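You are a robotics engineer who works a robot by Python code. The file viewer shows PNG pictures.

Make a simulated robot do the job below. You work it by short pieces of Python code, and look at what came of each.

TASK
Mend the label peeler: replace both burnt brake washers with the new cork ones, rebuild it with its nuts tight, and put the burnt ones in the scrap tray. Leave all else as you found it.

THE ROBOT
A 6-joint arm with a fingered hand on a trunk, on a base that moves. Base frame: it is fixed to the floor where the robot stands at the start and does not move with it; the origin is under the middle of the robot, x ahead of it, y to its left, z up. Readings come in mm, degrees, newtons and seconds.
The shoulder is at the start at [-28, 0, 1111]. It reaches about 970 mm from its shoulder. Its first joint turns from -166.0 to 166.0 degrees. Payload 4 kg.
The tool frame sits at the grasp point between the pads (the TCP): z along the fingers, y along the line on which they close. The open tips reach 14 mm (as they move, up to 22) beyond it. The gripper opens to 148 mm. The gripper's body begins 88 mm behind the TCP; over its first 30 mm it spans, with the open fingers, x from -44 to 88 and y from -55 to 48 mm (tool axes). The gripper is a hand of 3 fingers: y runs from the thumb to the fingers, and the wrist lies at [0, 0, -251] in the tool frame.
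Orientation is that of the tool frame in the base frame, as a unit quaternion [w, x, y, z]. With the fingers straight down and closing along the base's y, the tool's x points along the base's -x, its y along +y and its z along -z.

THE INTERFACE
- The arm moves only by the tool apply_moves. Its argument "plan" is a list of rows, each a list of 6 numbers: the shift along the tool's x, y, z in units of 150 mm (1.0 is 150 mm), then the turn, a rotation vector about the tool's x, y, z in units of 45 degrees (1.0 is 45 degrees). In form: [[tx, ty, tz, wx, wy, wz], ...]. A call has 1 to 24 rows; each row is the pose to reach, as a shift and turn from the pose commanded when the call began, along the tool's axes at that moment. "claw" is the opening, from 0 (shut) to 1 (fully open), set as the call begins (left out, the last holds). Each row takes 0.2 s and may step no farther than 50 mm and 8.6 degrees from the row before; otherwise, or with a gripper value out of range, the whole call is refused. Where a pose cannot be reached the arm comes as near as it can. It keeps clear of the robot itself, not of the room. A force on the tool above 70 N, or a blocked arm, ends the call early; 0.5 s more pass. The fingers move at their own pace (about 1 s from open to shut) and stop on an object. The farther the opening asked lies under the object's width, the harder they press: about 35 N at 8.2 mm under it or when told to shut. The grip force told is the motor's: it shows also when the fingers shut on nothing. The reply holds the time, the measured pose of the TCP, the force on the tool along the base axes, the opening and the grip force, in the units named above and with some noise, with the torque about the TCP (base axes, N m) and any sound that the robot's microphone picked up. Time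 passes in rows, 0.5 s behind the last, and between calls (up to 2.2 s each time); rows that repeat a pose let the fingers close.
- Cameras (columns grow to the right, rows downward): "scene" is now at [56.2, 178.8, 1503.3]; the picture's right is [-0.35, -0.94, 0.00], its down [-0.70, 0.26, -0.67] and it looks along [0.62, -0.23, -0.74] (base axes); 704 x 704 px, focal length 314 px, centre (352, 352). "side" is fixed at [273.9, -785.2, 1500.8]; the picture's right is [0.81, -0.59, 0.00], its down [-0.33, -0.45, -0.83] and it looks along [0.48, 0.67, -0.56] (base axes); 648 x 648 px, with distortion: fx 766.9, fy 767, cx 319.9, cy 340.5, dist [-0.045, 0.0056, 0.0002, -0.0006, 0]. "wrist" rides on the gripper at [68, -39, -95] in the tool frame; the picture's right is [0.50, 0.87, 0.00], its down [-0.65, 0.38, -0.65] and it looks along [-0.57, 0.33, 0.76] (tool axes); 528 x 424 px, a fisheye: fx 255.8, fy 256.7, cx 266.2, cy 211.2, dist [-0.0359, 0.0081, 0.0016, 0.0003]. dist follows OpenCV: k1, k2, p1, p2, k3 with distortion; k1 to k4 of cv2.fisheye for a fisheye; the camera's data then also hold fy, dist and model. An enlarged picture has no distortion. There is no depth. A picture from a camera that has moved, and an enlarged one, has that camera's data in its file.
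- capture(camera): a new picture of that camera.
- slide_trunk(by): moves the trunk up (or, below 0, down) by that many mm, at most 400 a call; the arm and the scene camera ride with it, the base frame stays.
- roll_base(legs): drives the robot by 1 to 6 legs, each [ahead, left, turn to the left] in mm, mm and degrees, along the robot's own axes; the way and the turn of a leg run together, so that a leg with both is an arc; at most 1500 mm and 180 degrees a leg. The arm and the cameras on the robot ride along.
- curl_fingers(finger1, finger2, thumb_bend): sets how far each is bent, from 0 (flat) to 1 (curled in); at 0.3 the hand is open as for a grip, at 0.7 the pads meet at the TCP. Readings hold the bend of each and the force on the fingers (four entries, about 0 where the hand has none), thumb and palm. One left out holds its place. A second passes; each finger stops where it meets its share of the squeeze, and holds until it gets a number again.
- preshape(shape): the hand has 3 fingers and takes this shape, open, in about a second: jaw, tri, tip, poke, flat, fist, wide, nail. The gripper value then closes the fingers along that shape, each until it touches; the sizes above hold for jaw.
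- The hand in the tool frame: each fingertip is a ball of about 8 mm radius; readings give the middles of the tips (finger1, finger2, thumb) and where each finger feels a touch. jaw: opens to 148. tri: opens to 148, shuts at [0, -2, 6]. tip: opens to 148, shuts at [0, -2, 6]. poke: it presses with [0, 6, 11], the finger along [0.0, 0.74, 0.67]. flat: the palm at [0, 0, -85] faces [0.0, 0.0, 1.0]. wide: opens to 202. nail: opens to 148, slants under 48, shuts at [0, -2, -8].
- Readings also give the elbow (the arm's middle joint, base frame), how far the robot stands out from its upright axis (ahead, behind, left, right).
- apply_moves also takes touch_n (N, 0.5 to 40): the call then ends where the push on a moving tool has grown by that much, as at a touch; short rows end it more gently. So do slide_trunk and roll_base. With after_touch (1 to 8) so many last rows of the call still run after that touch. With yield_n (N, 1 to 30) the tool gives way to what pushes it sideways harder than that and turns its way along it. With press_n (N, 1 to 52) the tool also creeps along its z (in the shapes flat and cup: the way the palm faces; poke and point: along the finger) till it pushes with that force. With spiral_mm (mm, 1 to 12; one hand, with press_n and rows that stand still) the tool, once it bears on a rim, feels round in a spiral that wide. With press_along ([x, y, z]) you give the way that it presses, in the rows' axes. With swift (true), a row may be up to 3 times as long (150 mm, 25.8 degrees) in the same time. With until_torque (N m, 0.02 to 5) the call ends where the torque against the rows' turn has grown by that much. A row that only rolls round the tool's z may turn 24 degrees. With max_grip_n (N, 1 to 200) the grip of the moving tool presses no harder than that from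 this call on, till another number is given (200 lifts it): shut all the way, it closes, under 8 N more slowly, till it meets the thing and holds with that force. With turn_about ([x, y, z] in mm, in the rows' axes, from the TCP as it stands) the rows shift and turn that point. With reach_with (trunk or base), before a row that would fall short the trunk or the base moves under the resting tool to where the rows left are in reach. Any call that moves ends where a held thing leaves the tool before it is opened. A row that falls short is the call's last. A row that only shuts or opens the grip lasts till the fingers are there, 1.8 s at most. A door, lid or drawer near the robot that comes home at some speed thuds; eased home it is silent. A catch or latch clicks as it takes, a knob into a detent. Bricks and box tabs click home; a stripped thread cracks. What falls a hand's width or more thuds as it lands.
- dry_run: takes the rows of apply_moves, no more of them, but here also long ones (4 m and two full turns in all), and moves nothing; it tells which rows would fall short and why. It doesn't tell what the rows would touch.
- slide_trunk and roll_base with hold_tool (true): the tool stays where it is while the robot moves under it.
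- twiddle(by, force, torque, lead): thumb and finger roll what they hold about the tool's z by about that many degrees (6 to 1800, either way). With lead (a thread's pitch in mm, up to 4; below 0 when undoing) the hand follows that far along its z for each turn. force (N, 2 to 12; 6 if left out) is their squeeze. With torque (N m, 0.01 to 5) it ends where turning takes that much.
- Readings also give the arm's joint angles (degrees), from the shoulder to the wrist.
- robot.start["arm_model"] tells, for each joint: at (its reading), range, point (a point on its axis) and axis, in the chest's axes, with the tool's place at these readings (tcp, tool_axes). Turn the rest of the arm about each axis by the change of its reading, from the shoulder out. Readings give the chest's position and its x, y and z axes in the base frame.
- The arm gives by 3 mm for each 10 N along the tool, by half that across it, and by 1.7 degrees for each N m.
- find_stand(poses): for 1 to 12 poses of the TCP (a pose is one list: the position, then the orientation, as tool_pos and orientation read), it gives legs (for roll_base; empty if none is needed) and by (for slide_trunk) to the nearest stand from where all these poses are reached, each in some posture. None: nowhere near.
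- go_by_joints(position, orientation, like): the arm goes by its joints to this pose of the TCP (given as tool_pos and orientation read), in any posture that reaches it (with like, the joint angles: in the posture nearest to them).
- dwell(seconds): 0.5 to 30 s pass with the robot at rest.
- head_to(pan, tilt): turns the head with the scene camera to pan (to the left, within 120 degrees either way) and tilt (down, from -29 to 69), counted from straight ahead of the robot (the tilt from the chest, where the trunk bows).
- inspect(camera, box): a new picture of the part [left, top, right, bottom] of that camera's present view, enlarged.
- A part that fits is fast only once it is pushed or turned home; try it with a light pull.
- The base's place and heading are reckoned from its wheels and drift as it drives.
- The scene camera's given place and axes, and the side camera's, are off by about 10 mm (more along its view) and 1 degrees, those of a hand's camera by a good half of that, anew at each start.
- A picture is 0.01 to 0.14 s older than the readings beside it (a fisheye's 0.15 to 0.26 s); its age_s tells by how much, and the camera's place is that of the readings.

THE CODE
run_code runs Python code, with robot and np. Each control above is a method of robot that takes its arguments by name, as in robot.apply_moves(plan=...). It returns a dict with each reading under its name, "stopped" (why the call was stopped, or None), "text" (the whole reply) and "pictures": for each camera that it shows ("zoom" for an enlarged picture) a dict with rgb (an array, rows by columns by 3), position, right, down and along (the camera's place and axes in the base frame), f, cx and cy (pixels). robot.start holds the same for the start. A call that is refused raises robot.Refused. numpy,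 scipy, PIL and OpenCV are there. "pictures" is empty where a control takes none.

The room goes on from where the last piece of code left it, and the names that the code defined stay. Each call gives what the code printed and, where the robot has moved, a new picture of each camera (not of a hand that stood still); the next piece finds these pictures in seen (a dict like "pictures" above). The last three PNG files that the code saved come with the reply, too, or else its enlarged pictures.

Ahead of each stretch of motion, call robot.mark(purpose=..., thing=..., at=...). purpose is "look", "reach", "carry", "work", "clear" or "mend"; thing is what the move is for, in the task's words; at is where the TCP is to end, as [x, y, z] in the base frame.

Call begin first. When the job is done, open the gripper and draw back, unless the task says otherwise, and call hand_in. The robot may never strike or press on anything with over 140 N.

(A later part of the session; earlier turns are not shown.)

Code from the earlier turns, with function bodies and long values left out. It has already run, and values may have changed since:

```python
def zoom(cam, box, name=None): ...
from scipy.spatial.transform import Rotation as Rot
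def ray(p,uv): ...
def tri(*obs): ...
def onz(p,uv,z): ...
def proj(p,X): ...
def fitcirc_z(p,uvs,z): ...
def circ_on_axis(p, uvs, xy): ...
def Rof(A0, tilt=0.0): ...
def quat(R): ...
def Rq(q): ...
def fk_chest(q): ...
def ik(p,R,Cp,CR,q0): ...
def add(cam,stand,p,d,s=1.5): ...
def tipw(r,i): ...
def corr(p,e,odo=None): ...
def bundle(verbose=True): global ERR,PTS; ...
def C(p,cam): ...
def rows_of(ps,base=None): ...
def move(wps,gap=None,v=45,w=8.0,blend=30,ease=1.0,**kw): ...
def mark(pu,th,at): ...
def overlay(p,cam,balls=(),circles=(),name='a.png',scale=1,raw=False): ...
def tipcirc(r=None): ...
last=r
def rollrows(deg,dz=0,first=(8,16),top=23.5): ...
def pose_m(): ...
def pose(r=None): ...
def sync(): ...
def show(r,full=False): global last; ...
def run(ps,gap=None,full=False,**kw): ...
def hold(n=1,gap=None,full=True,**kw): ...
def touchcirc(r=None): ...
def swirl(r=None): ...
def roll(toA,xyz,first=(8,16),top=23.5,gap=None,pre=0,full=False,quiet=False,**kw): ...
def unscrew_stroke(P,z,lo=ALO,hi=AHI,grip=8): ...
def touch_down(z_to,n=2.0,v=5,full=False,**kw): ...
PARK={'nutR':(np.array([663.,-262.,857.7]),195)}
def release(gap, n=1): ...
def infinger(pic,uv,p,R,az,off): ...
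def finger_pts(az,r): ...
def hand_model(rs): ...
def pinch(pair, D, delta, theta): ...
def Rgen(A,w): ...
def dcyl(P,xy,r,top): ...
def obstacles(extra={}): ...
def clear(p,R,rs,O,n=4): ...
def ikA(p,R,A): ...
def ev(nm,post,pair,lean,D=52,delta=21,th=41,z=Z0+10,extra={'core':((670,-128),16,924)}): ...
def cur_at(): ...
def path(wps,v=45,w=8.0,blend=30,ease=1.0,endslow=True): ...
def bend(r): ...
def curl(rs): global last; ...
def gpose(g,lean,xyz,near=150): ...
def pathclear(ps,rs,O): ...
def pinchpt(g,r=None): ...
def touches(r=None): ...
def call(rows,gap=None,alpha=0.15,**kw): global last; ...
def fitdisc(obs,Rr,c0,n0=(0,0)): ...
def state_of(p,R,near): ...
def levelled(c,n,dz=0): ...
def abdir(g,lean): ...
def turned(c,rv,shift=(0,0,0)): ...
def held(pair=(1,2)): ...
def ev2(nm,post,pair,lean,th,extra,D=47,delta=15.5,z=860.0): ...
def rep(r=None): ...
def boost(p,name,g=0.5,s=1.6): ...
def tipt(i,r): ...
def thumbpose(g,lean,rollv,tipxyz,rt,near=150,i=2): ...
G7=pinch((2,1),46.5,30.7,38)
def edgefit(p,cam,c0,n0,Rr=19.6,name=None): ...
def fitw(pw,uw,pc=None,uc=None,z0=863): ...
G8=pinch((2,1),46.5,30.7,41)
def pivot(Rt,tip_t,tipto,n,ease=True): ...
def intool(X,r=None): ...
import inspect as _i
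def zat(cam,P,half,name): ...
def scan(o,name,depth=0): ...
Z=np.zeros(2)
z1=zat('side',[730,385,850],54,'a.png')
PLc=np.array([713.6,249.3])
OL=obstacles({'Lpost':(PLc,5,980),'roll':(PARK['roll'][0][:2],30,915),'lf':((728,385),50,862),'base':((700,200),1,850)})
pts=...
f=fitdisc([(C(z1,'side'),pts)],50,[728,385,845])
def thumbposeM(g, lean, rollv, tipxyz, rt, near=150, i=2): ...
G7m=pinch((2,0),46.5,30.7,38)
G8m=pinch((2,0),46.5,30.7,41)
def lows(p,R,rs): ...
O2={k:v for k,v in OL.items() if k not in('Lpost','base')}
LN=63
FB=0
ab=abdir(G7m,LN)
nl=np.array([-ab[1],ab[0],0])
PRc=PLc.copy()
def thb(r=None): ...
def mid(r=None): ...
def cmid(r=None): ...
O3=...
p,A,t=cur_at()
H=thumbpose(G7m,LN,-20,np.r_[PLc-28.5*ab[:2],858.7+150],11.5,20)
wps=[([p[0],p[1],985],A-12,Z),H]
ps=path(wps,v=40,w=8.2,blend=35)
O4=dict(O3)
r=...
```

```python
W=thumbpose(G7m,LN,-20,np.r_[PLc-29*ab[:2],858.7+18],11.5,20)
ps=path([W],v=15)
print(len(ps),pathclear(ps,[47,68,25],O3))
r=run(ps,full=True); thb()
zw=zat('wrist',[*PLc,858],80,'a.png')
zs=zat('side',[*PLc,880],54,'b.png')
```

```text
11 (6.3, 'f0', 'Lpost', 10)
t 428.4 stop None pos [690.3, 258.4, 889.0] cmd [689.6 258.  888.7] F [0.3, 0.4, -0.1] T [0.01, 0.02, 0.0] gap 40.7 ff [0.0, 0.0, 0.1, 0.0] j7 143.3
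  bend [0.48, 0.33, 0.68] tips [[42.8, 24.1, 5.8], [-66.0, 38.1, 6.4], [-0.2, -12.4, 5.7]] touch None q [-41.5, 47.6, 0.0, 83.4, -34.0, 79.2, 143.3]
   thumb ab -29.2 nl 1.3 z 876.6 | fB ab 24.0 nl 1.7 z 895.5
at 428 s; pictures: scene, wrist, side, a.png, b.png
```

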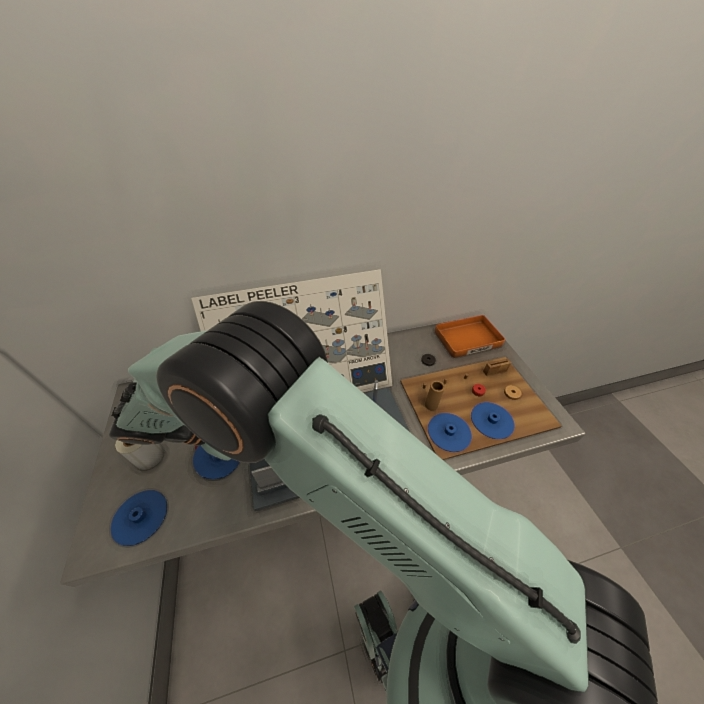

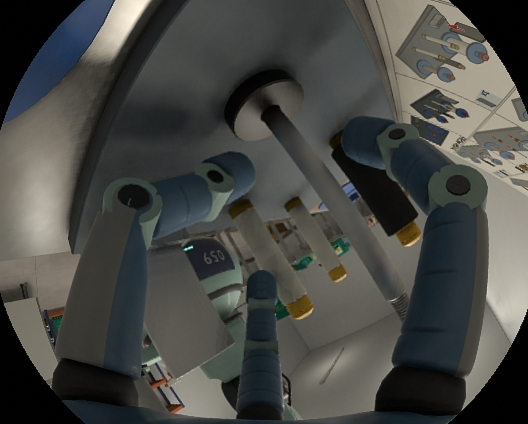

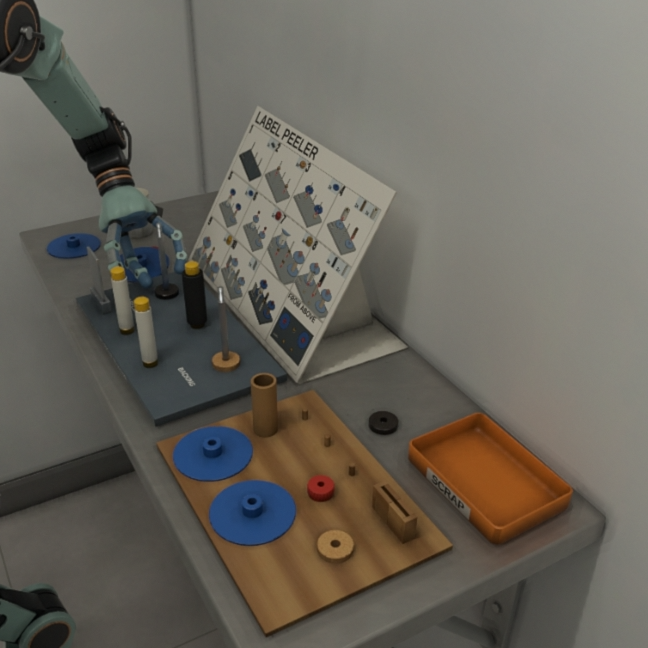

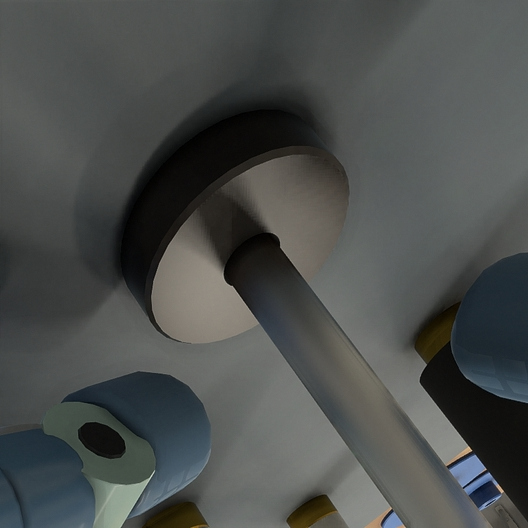

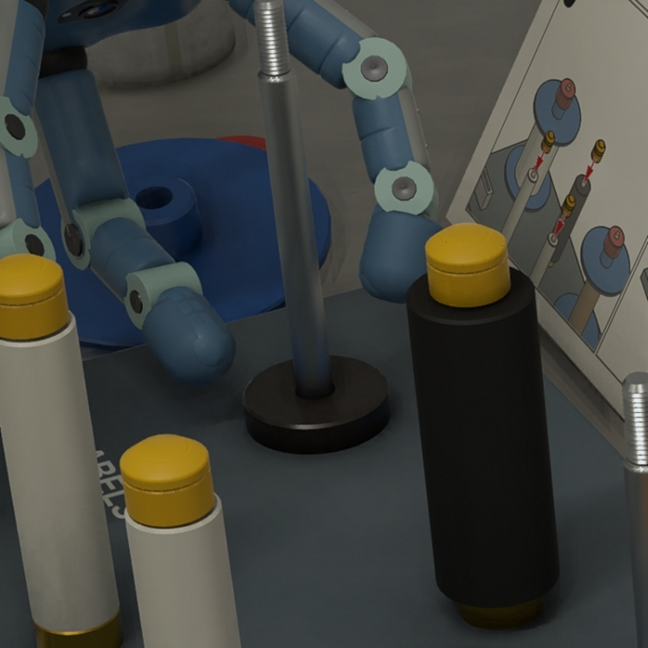

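```python
uv=np.array([(152,300),(158,270),(175,238),(200,208),(230,182),(265,162),(300,154),(328,160),(345,178),(348,205),(335,240),(316,268),(250,330),(215,341),(185,341),(162,328)],float)
print(fitdisc([(C(zw,'wrist'),uv)],19.4,[*PLc,858.7]))
print(fitcirc_z(C(zw,'wrist'),uv,858.7))
overlay(zw,'wrist',balls=[(tipw(last,2),8),(tipw(last,0),8)],circles=[([*PLc,858.7],20),([*PLc,850.7],20),([*PLc,858.7],5),([*PLc,890],5)],name='a.png',scale=1.5)
```

```text
(array([714.6, 247.9, 857.3]), array([ 0.013, -0.022,  1.   ]), np.float64(1.4), 0.3)
(array([715.26754035, 249.94832894]), np.float64(18.772530045845315), np.float64(0.3842620442380317))
at 428 s; pictures: a.png
```

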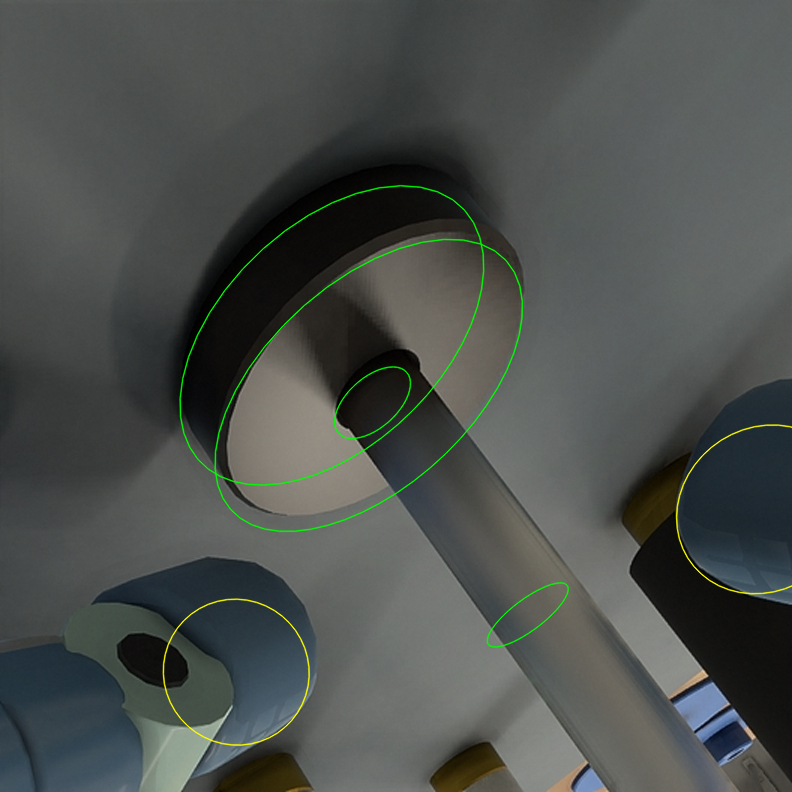

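```python
PRc=np.array([714.5,248.9]); thb()
def shift(v): 
    p,R=pose(); return (p+np.array(v,float),R)
ez=np.array([0,0,1.])
d=tipw(last,2)-np.r_[PRc,0]
corr_=(-28.8-d@ab)*ab+(0-d@nl)*nl
ps=[shift(corr_*min(1,k/2)-ez*3*k) for k in range(1,9)]
r=run(ps,touch_n=2.0,full=True); thb(); rep()
```

```text
thumb ab -30.2 nl 1.2 z 876.6 | fB ab 23.0 nl 1.7 z 895.5
t 430.6 stop stopped in row 8: the force on the tool changed by as much as was asked; the commanded pose now lies on the row's line, as far along as the tool got pos [689.4, 256.5, 870.7] cmd [690.3 256.3 870.7] F [1.1, -1.2, 3.0] T [-0.02, 0.02, -0.02] gap 41.0 ff [0.1, 0.0, 2.5, 0.1] j7 144.0
  bend [0.48, 0.33, 0.67] tips [[42.8, 24.1, 5.8], [-66.0, 38.1, 6.4], [-0.2, -12.4, 5.7]] touch [None, None, [4.3, -12.5, 14.8]] q [-41.2, 49.4, 0.0, 83.2, -34.3, 77.8, 144.0]
   thumb ab -30.1 nl -0.9 z 858.3 | fB ab 23.0 nl -0.4 z 877.2
   f2: c[691.4, 256.1, 851.0] tip[687.3, 261.8, 858.3] |d|=10.1 alpha=46  Fab 1.5 Fnl -0.6 Fz 3.0
at 431 s; pictures: scene, wrist, side
```

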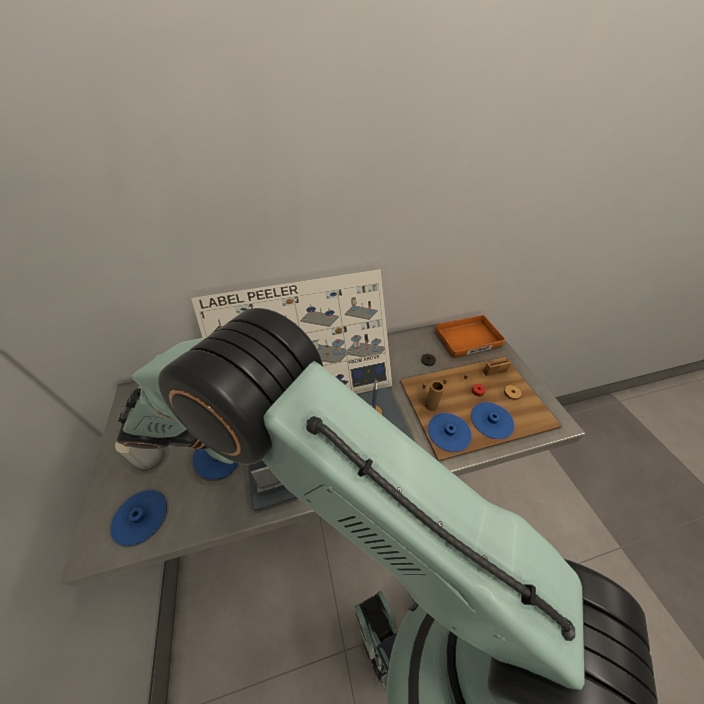

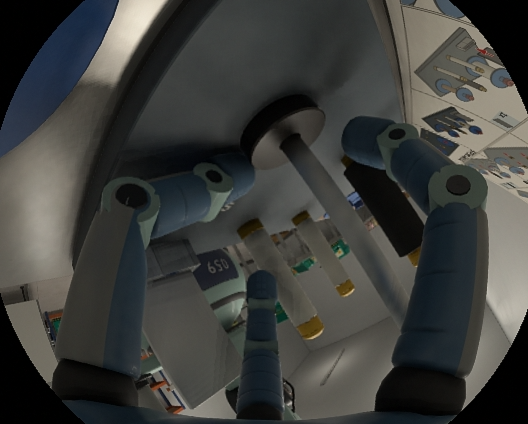

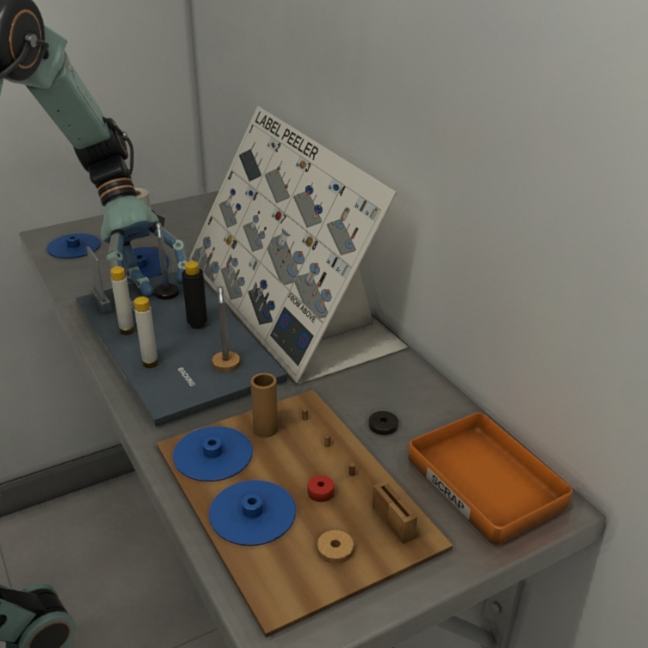

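```python
mark('work','left burnt washer',pose()[0]+9*ab+[0,0,3])
ps=[shift(ab*9.0*k/5+nl*0.8*k/5) for k in range(1,6)]
r=run(ps,full=True); thb(); rep()
zw=zat('wrist',[*PRc,856],80,'a.png')
```

```text
t 431.8 stop None pos [695.0, 253.4, 871.8] cmd [698.7 252.9 870.7] F [-7.4, 2.0, 4.1] T [0.02, 0.12, 0.05] gap 41.3 ff [0.0, 0.0, 11.7, 0.0] j7 143.1
  bend [0.48, 0.33, 0.67] tips [[42.8, 24.1, 5.8], [-66.0, 38.1, 6.4], [0.5, -13.8, 5.5]] touch [None, None, [4.4, -12.0, 12.8]] q [-40.7, 49.7, 0.0, 82.4, -34.4, 78.1, 143.1]
   thumb ab -23.9 nl 0.2 z 858.5 | fB ab 29.5 nl -0.6 z 878.1
   f2: c[697.1, 254.0, 853.8] tip[693.3, 259.9, 858.5] |d|=8.4 alpha=34  Fab -7.5 Fnl -1.6 Fz 4.1
at 432 s; pictures: scene, wrist, side, a.png
```

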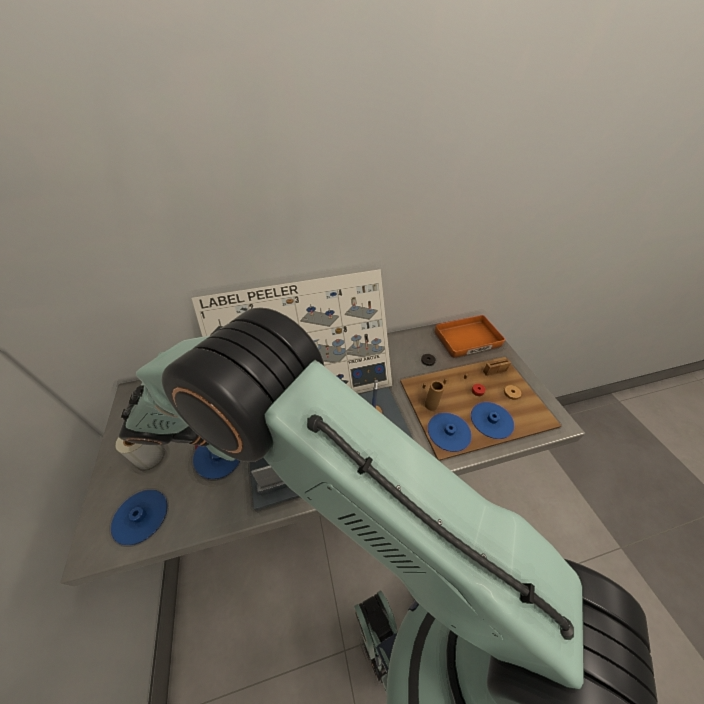

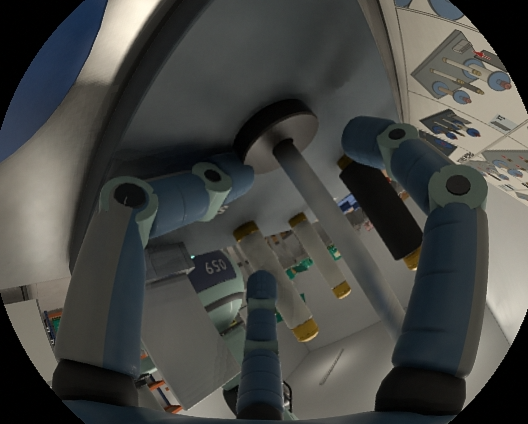

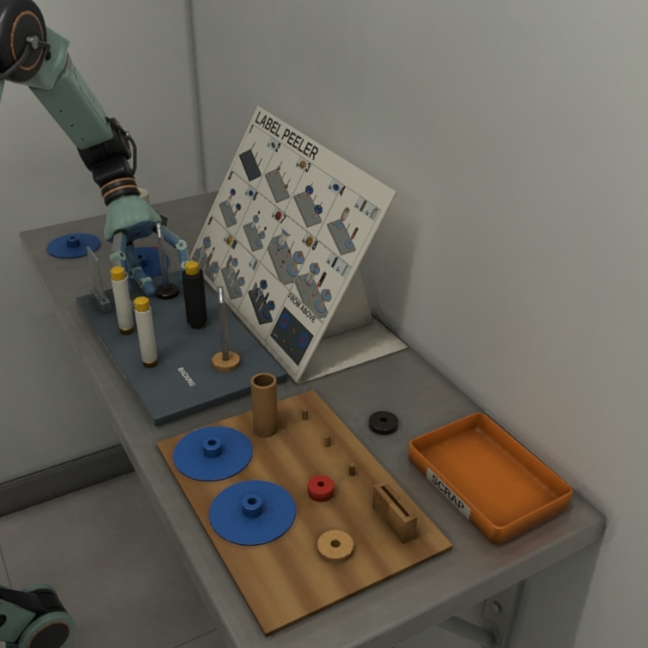

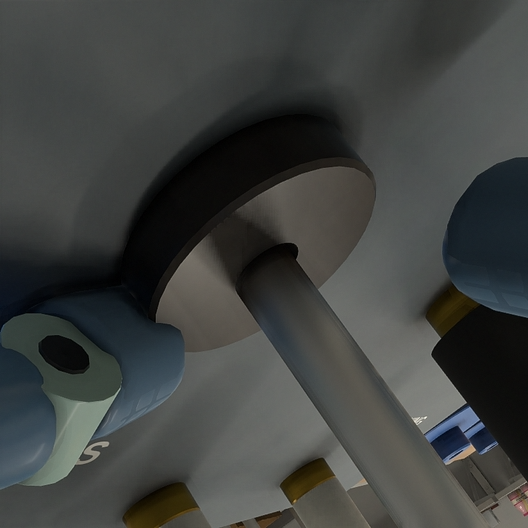

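```python
ps=[shift(ez*9.5*k/4) for k in range(1,5)]
r=run(ps,full=True); thb(); rep()
zw=zat('wrist',[*PRc,858],80,'a.png')
overlay(zw,'wrist',circles=[([*PRc,857.5],20),([*PRc,849.5],20)],name='a.png',scale=1.5)
```

```text
t 433.0 stop None pos [696.7, 253.4, 880.1] cmd [698.7 252.9 880.2] F [-4.5, 2.9, -0.9] T [0.03, 0.1, 0.03] gap 44.9 ff [0.0, 0.0, 4.4, 0.0] j7 142.6
  bend [0.48, 0.33, 0.67] tips [[42.8, 24.1, 5.8], [-66.0, 38.1, 6.4], [-0.2, -18.4, 8.4]] touch [None, None, [5.0, -16.0, 11.6]] q [-40.6, 48.8, 0.0, 82.4, -34.3, 78.6, 142.6]
   thumb ab -24.3 nl 1.6 z 861.8 | fB ab 31.0 nl 0.1 z 886.3
   f2: c[698.9, 257.8, 860.3] tip[693.6, 261.3, 861.8] |d|=6.5 alpha=13  Fab -5.3 Fnl 0.5 Fz -0.9
at 433 s; pictures: scene, wrist, side, a.png
```

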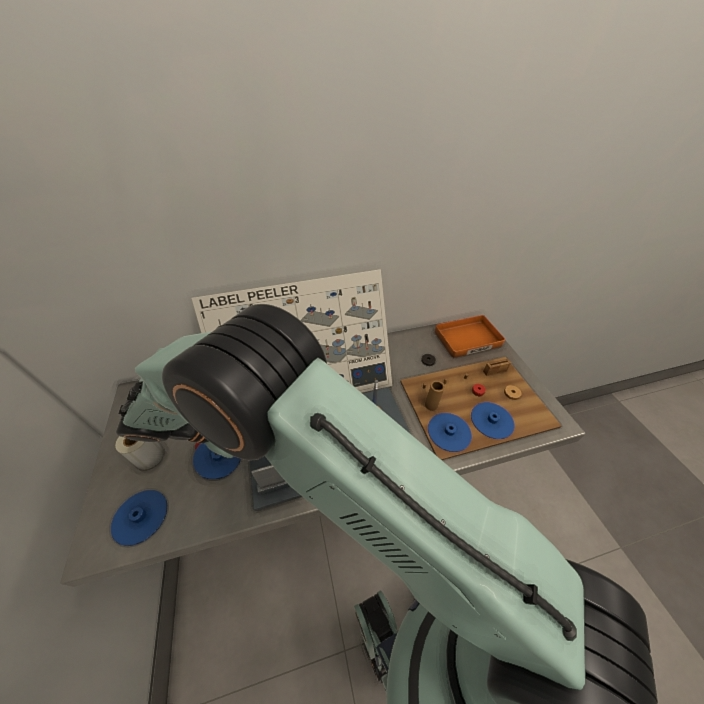

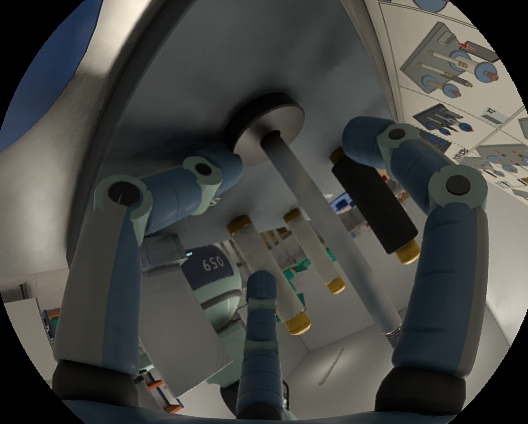

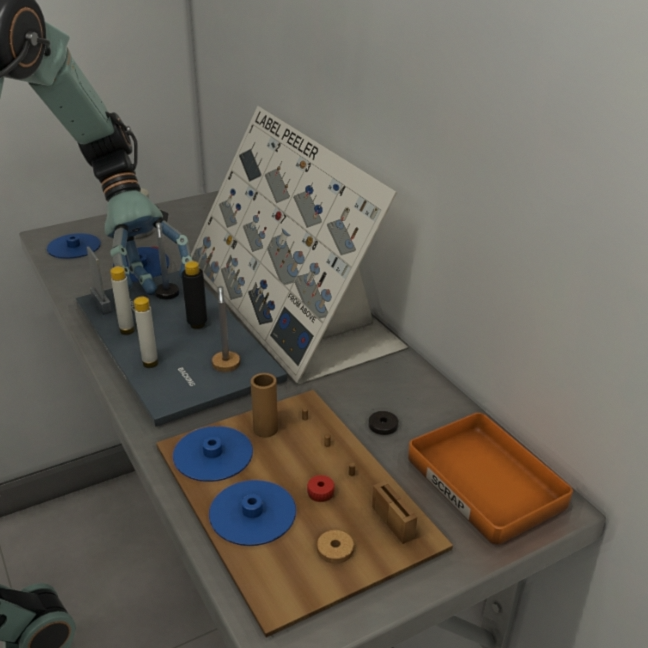

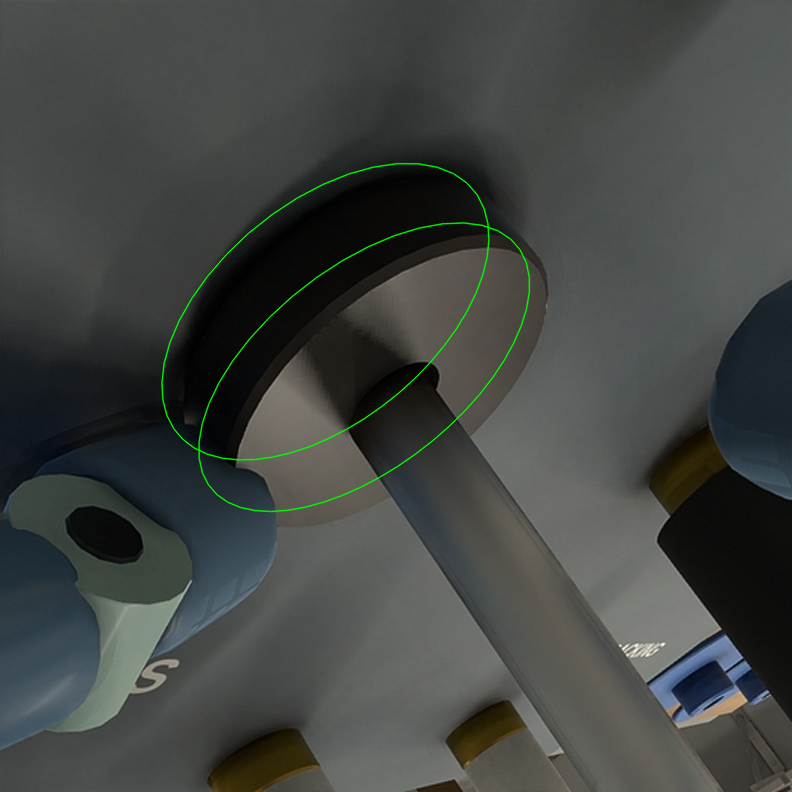

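```python
def fitL(pw,uv,sc=1.5):
    a=fitdisc([(C(pw,'wrist'),np.array(uv,float)/sc)],19.4,[*PRc,860]); c_,n_=a[:2]; d=c_-np.r_[PRc,0]
    print(a,'| ab %.1f nl %.1f tilt ab %.1f nl %.1f top at thumb side %.1f, far side %.1f'%(d@ab,d@nl,np.degrees(np.arcsin(n_@ab)),np.degrees(np.arcsin(n_@nl)),c_[2]+18*(n_@ab),c_[2]-18*(n_@ab)))
    return c_,n_
fitL(zw,[(237,455),(252,412),(285,365),(330,322),(380,284),(440,257),(490,248),(525,260),(543,285),(545,320),(525,370),(480,425),(380,500),(330,520),(285,526)])
```

```text
(array([714.8, 247. , 860.2]), array([ 0.014, -0.018,  1.   ]), np.float64(1.3), 0.14) | ab 1.1 nl -1.6 tilt ab 1.2 nl -0.6 top at thumb side 860.6, far side 859.8
at 433 s; pictures: none, as the robot has not moved
```

```python
ps=[shift(-ez*9.0*k/15) for k in range(1,16)]
r=run(ps,full=True); thb(); rep()
zw=zat('wrist',[*PRc,858],80,'a.png')
overlay(zw,'wrist',circles=[([714.8,247.5,857.3],20),([714.8,247.5,849.3],20)],name='a.png',scale=1.5)
```

```text
t 436.3 stop None pos [695.5, 254.9, 873.3] cmd [698.7 252.9 871.2] F [-6.4, 5.0, 6.3] T [0.08, 0.07, 0.02] gap 42.0 ff [0.0, 0.0, 11.4, 0.1] j7 142.9
  bend [0.48, 0.33, 0.67] tips [[42.8, 24.1, 5.8], [-66.0, 38.1, 6.4], [-0.4, -13.7, 5.4]] touch [None, None, [4.1, -13.3, 11.0]] q [-40.7, 49.6, 0.0, 82.0, -34.3, 78.2, 142.9]
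   thumb ab -24.8 nl 1.3 z 860.3 | fB ab 29.2 nl 0.9 z 879.7
   f2: c[697.3, 257.7, 855.9] tip[693.0, 261.4, 860.3] |d|=7.2 alpha=38  Fab -8.0 Fnl 1.5 Fz 6.3
at 436 s; pictures: scene, wrist, side, a.png
```

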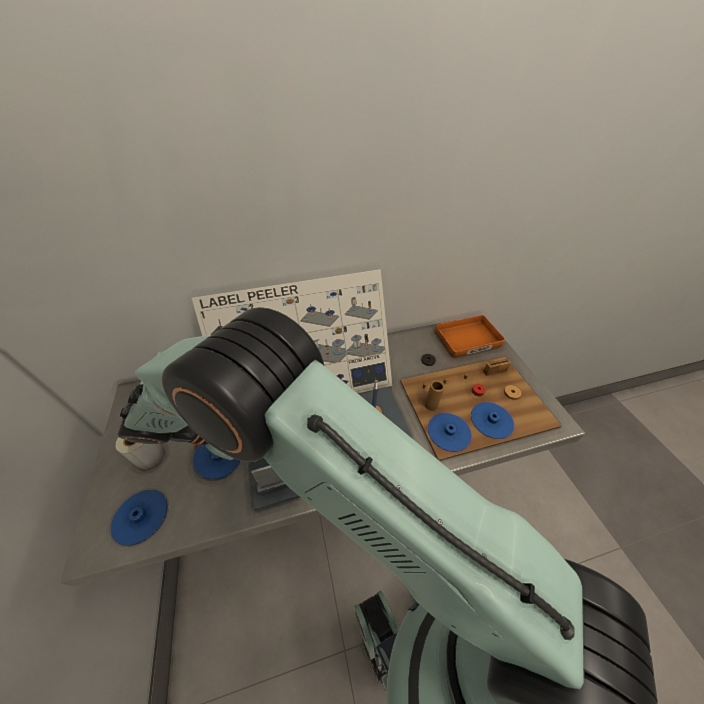

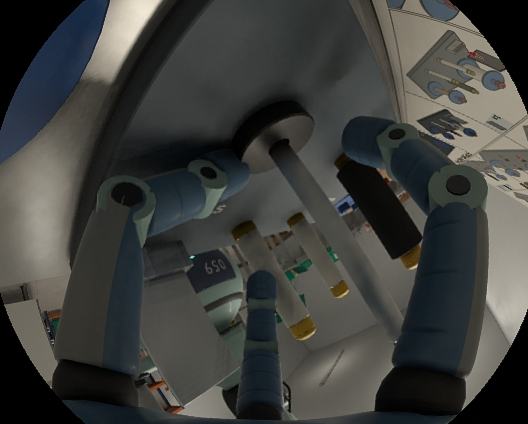

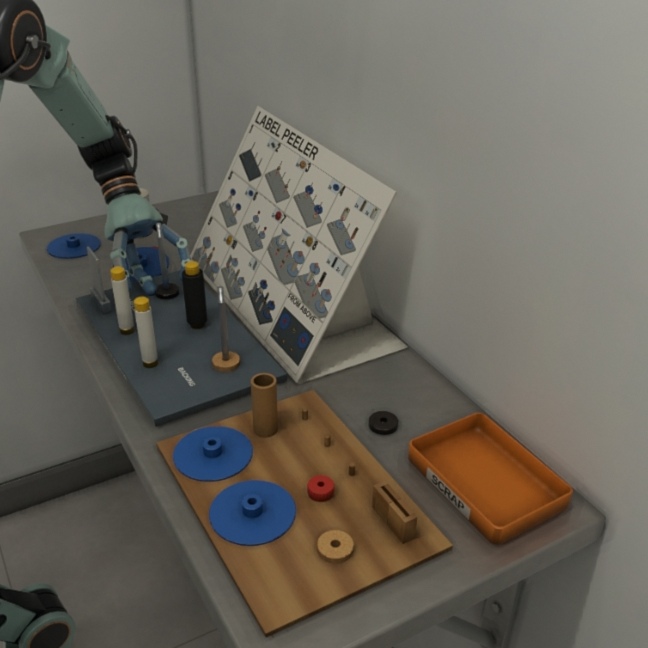

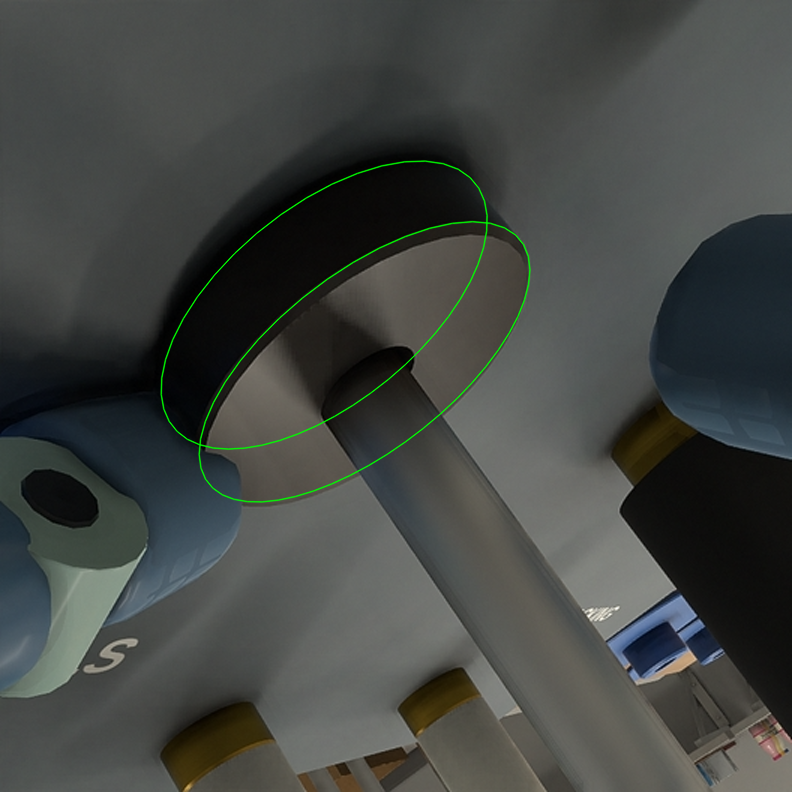

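```python
O3=obstacles({'Lpost':(PRc,5,980),'roll':(PARK['roll'][0][:2],30,915),'lf':((725,379.4),50,856),'lfhub':((723.5,377),13,863)})
for rl,dz in [(-20,0),(-25,0),(-25,3),(-30,6),(-35,9),(-35,20),(-40,12)]:
    p,A,w=thumbpose(G7m,LN,rl,np.r_[PRc-21*ab[:2],858.5+dz],12.4,20); R=Rgen(A,w)
    T=finger_pts(270,12.4)@R.T+p
    op=R@np.array([0,-1,0.]);
    print(rl,dz,round(A),clear(p,R,[49,76,12.4],O3,4),ikA(p,R,A),'pip z %.1f dip z %.1f'%(T[8,2],T[16,2]),'open dir ab %.2f nl %.2f z %.2f'%(op@ab,op@nl,op[2]), 'nail',((R@np.array([4.5,0,9.1]))@np.c_[ab,nl,ez]).round(1),((R@np.array([-4.5,0,9.1]))@np.c_[ab,nl,ez]).round(1))
```

```text
-20 0 7 [(6.1, 'f2', 'Lpost'), (16.7, 'f0', 'Lpost'), (18.3, 'f2', 'lf'), (21.7, 'f1', 'W1')] ([-41.0, 50.0, 82.0, -35.0, 78.0, 143.0], np.float64(0.0)) pip z 870.2 dip z 858.2 open dir ab -0.45 nl 0.60 z -0.66 nail [ 6.3 -3.3 -7.3] [-1.4 -7.9 -6.2]
-25 0 5 [(6.1, 'f2', 'Lpost'), (14.8, 'f0', 'Lpost'), (17.2, 'f2', 'lf'), (18.9, 'f1', 'plate')] ([-42.0, 50.0, 84.0, -38.0, 78.0, 149.0], np.float64(0.0)) pip z 867.9 dip z 857.2 open dir ab -0.39 nl 0.60 z -0.70 nail [ 6.9 -3.3 -6.7] [-0.8 -7.9 -6.3]
-25 3 5 [(6.1, 'f2', 'Lpost'), (14.8, 'f0', 'Lpost'), (18.6, 'f2', 'lf'), (18.9, 'f1', 'plate')] ([-42.0, 50.0, 84.0, -38.0, 78.0, 149.0], np.float64(0.0)) pip z 870.9 dip z 860.2 open dir ab -0.39 nl 0.60 z -0.70 nail [ 6.9 -3.3 -6.7] [-0.8 -7.9 -6.3]
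-30 6 3 [(6.2, 'f2', 'Lpost'), (12.5, 'f0', 'Lpost'), (13.9, 'f1', 'plate'), (18.9, 'f2', 'lf')] ([-43.0, 50.0, 85.0, -41.0, 78.0, 155.0], np.float64(0.0)) pip z 871.4 dip z 862.3 open dir ab -0.33 nl 0.60 z -0.73 nail [ 7.4 -3.3 -6.1] [-0.3 -7.9 -6.3]
-35 9 1 [(6.2, 'f2', 'Lpost'), (9.3, 'f1', 'plate'), (9.8, 'f0', 'Lpost'), (19.2, 'f2', 'lf')] ([-45.0, 50.0, 86.0, -44.0, 79.0, 160.0], np.float64(0.0)) pip z 872.0 dip z 864.4 open dir ab -0.27 nl 0.60 z -0.76 nail [ 7.9 -3.3 -5.4] [ 0.3 -7.9 -6.3]
-35 20 1 [(6.2, 'f2', 'Lpost'), (9.3, 'f1', 'plate'), (9.8, 'f0', 'Lpost'), (21.3, 'f1', 'W1')] ([-45.0, 49.0, 87.0, -44.0, 80.0, 160.0], np.float64(0.0)) pip z 883.0 dip z 875.4 open dir ab -0.27 nl 0.60 z -0.76 nail [ 7.9 -3.3 -5.4] [ 0.3 -7.9 -6.3]
-40 12 -1 [(5.2, 'f1', 'plate'), (6.2, 'f2', 'Lpost'), (6.6, 'f0', 'Lpost'), (17.9, 'palm', 'plate')] ([-46.0, 50.0, 87.0, -47.0, 81.0, 166.0], np.float64(0.0)) pip z 872.4 dip z 866.5 open dir ab -0.20 nl 0.60 z -0.78 nail [ 8.4 -3.3 -4.7] [ 0.8 -7.9 -6.3]
at 436 s; pictures: none, as the robot has not moved
```

```python
mark('mend','left burnt washer',pose()[0]+[0,0,10])
TT=np.array([0,-12.4,5.7])
ps=[shift(-4.5*ab),shift(-8.3*ab-0.5*ez-0.5*nl),shift(-8.3*ab-1.2*ez-0.5*nl)]+[shift((-8.3+8.0*k/4)*ab-1.0*ez+(-0.5+0.8*k/4)*nl) for k in range(1,5)]
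r=run(ps,full=True); thb(); rep()
def rolled(deg): return Rot.from_rotvec(np.radians(deg)*nl).as_matrix()@pose()[1]
def tipc(): p,R=pose(); return p+R@TT
if tipw(r,2)[2]<859.2:
    ps=pivot(rolled(-13),TT,tipc()+10.5*ez,4,ease=False)
    r=run(ps,full=True); thb(); rep()
zw=zat('wrist',[*PRc,860],80,'a.png')
overlay(zw,'wrist',circles=[([714.8,247.5,857.3],20),([714.8,247.5,849.3],20)],name='a.png',scale=1.5)
```

```text
t 438.2 stop None pos [694.2, 255.6, 870.8] cmd [698.5 253.3 870.2] F [-9.2, 2.6, 4.6] T [0.03, 0.16, -0.01] gap 40.3 ff [0.1, 0.0, 13.7, 0.0] j7 143.0
  bend [0.48, 0.33, 0.68] tips [[42.8, 24.1, 5.8], [-66.0, 38.1, 6.4], [0.0, -10.7, 4.4]] touch [None, None, [4.9, -11.3, 11.6]] q [-40.7, 49.9, 0.0, 82.1, -34.2, 78.2, 143.0]
   thumb ab -24.9 nl 0.4 z 860.5 | fB ab 27.8 nl 1.0 z 877.0
   f2: c[696.9, 256.5, 854.1] tip[692.5, 260.5, 860.5] |d|=8.7 alpha=47  Fab -9.4 Fnl -1.9 Fz 4.6
at 438 s; pictures: scene, wrist, side, a.png
```

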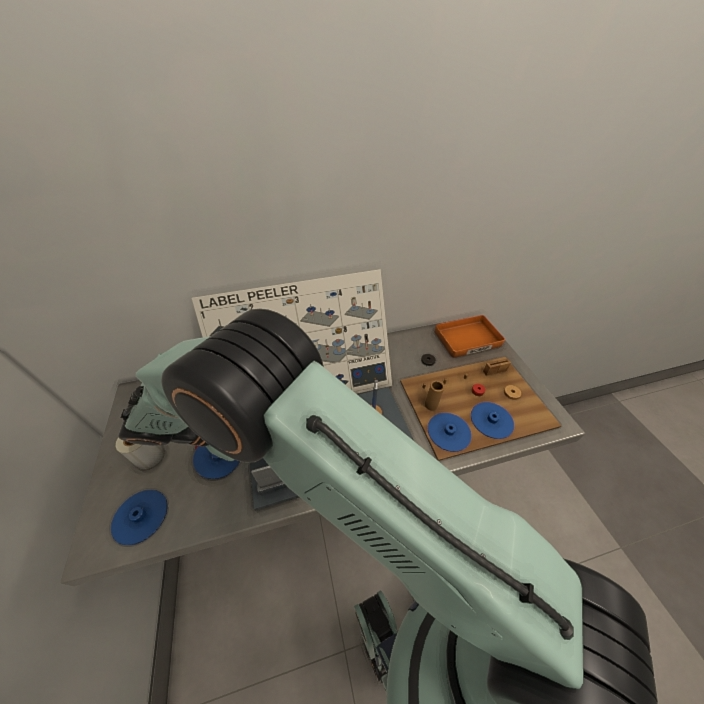

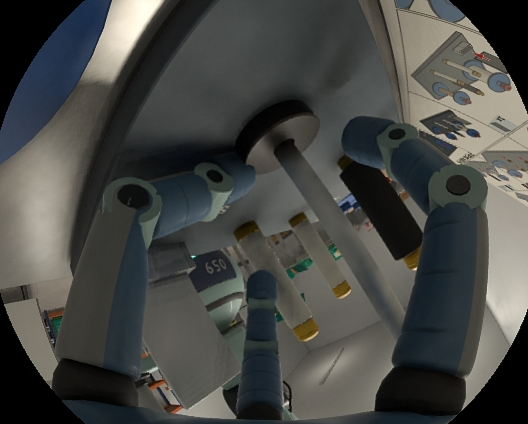

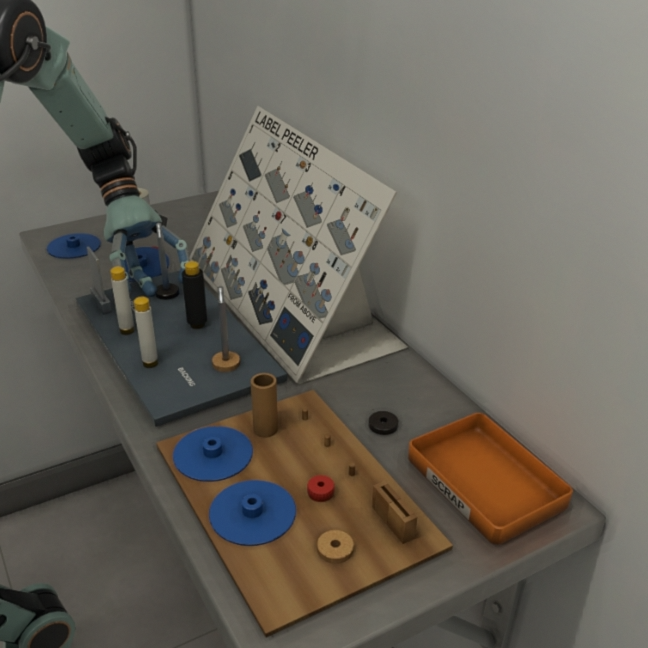

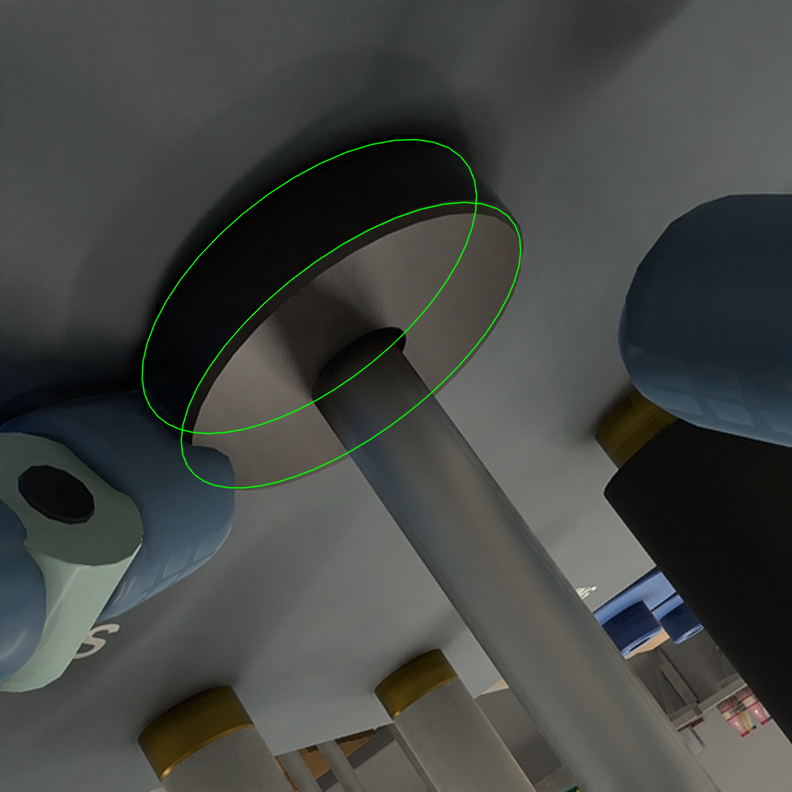

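```python
mark('work','left burnt washer',pose()[0]+[0,0,10])
ps=pivot(rolled(-13),TT,tipc()+10.5*ez-0.7*ab,4,ease=False)
r=run(ps,full=True); thb(); rep()
zw=zat('wrist',[*PRc,860],80,'a.png')
overlay(zw,'wrist',circles=[([714.8,247.5,857.3],20),([714.8,247.5,849.3],20)],name='a.png',scale=1.5)
```

```text
t 439.5 stop None pos [692.1, 256.7, 879.6] cmd [695.3 254.9 881.3] F [-6.4, 4.1, -1.1] T [0.08, 0.18, 0.03] gap 45.0 ff [0.0, 0.1, 8.2, 0.1] j7 157.5
  bend [0.48, 0.33, 0.67] tips [[42.8, 24.1, 5.8], [-66.0, 38.1, 6.4], [-0.2, -17.8, 8.0]] touch [None, None, [5.1, -19.8, 16.5]] q [-44.5, 49.6, 0.0, 85.9, -42.7, 78.8, 157.5]
   thumb ab -25.6 nl 2.4 z 861.0 | fB ab 22.8 nl 0.9 z 896.6
   f2: c[698.9, 258.1, 854.3] tip[692.7, 262.7, 861.0] |d|=10.2 alpha=41  Fab -7.6 Fnl 0.7 Fz -1.1
at 439 s; pictures: scene, wrist, side, a.png
```

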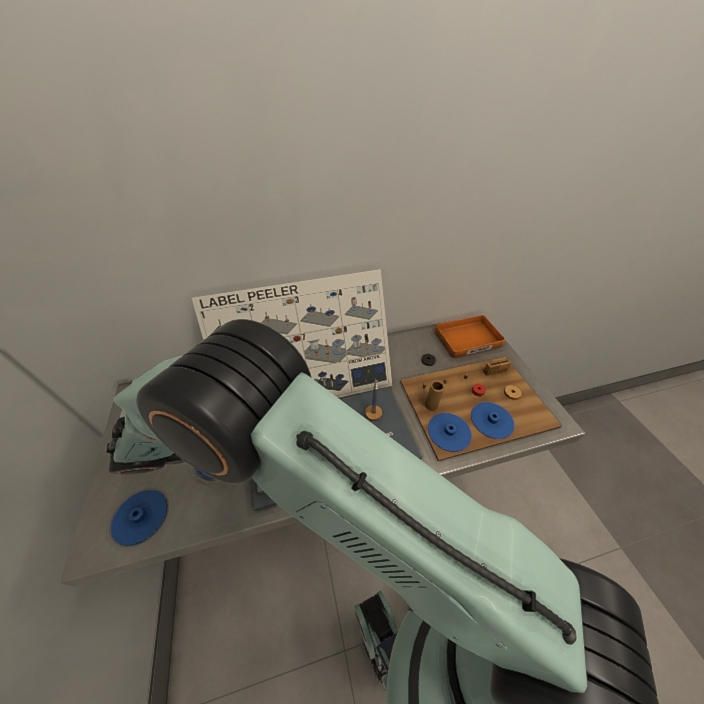

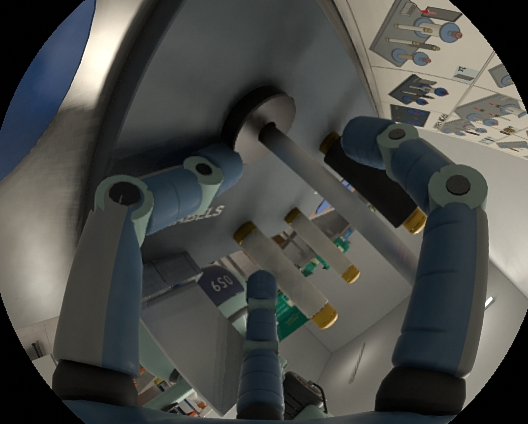

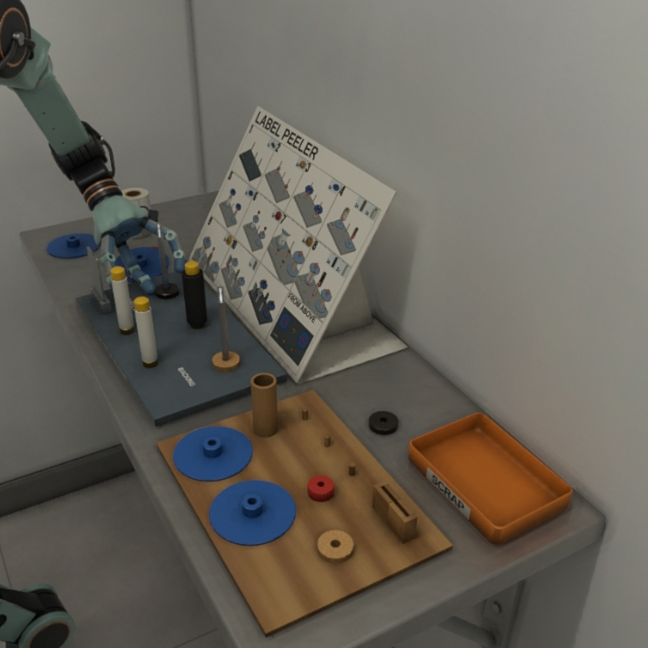

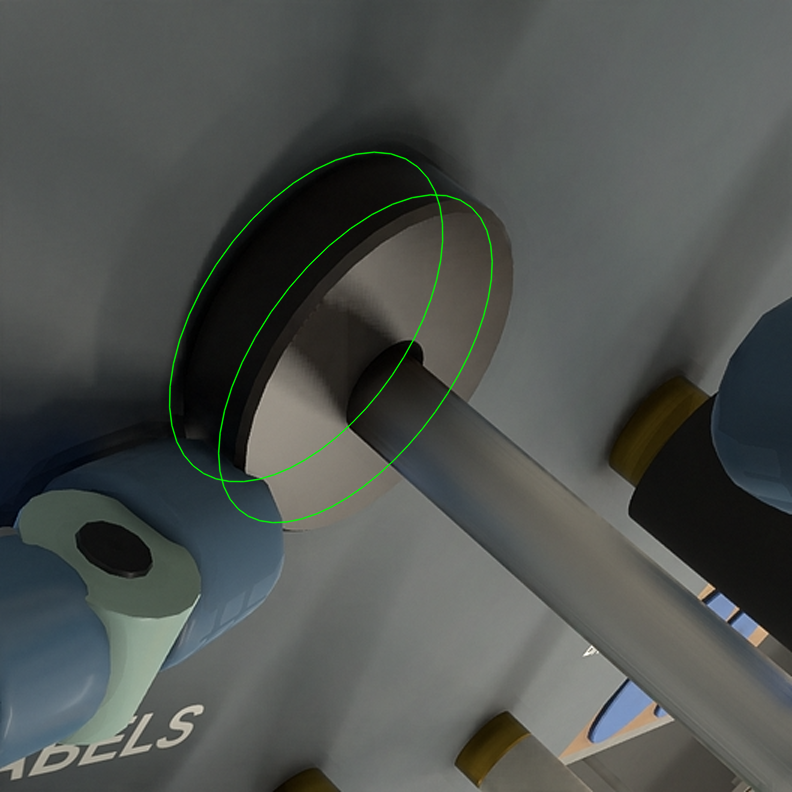

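```python
ps=pivot(rolled(-2),TT,tipc()+10*ez,4,ease=False)
r=run(ps,full=True); thb(); rep()
zw=zat('wrist',[*PRc,864],80,'a.png')
overlay(zw,'wrist',circles=[([714.8,247.5,857.3],20),([714.8,247.5,867.3],20)],name='a.png',scale=1.5)
```

```text
t 440.8 stop None pos [693.8, 256.0, 889.6] cmd [694.9 255.2 891.4] F [-4.5, 2.9, 0.2] T [0.09, 0.14, 0.04] gap 49.9 ff [0.0, 0.0, 5.0, 0.0] j7 159.2
  bend [0.48, 0.33, 0.66] tips [[42.8, 24.1, 5.8], [-66.0, 38.1, 6.4], [0.4, -25.4, 11.1]] touch [None, None, [4.9, -27.8, 19.0]] q [-45.1, 48.5, 0.0, 87.0, -44.0, 79.6, 159.2]
   thumb ab -23.4 nl 5.4 z 863.3 | fB ab 24.0 nl 1.3 z 908.1
   f2: c[701.6, 260.4, 856.8] tip[696.1, 264.4, 863.3] |d|=9.4 alpha=44  Fab -5.3 Fnl 0.5 Fz 0.2
at 441 s; pictures: scene, wrist, side, a.png
```

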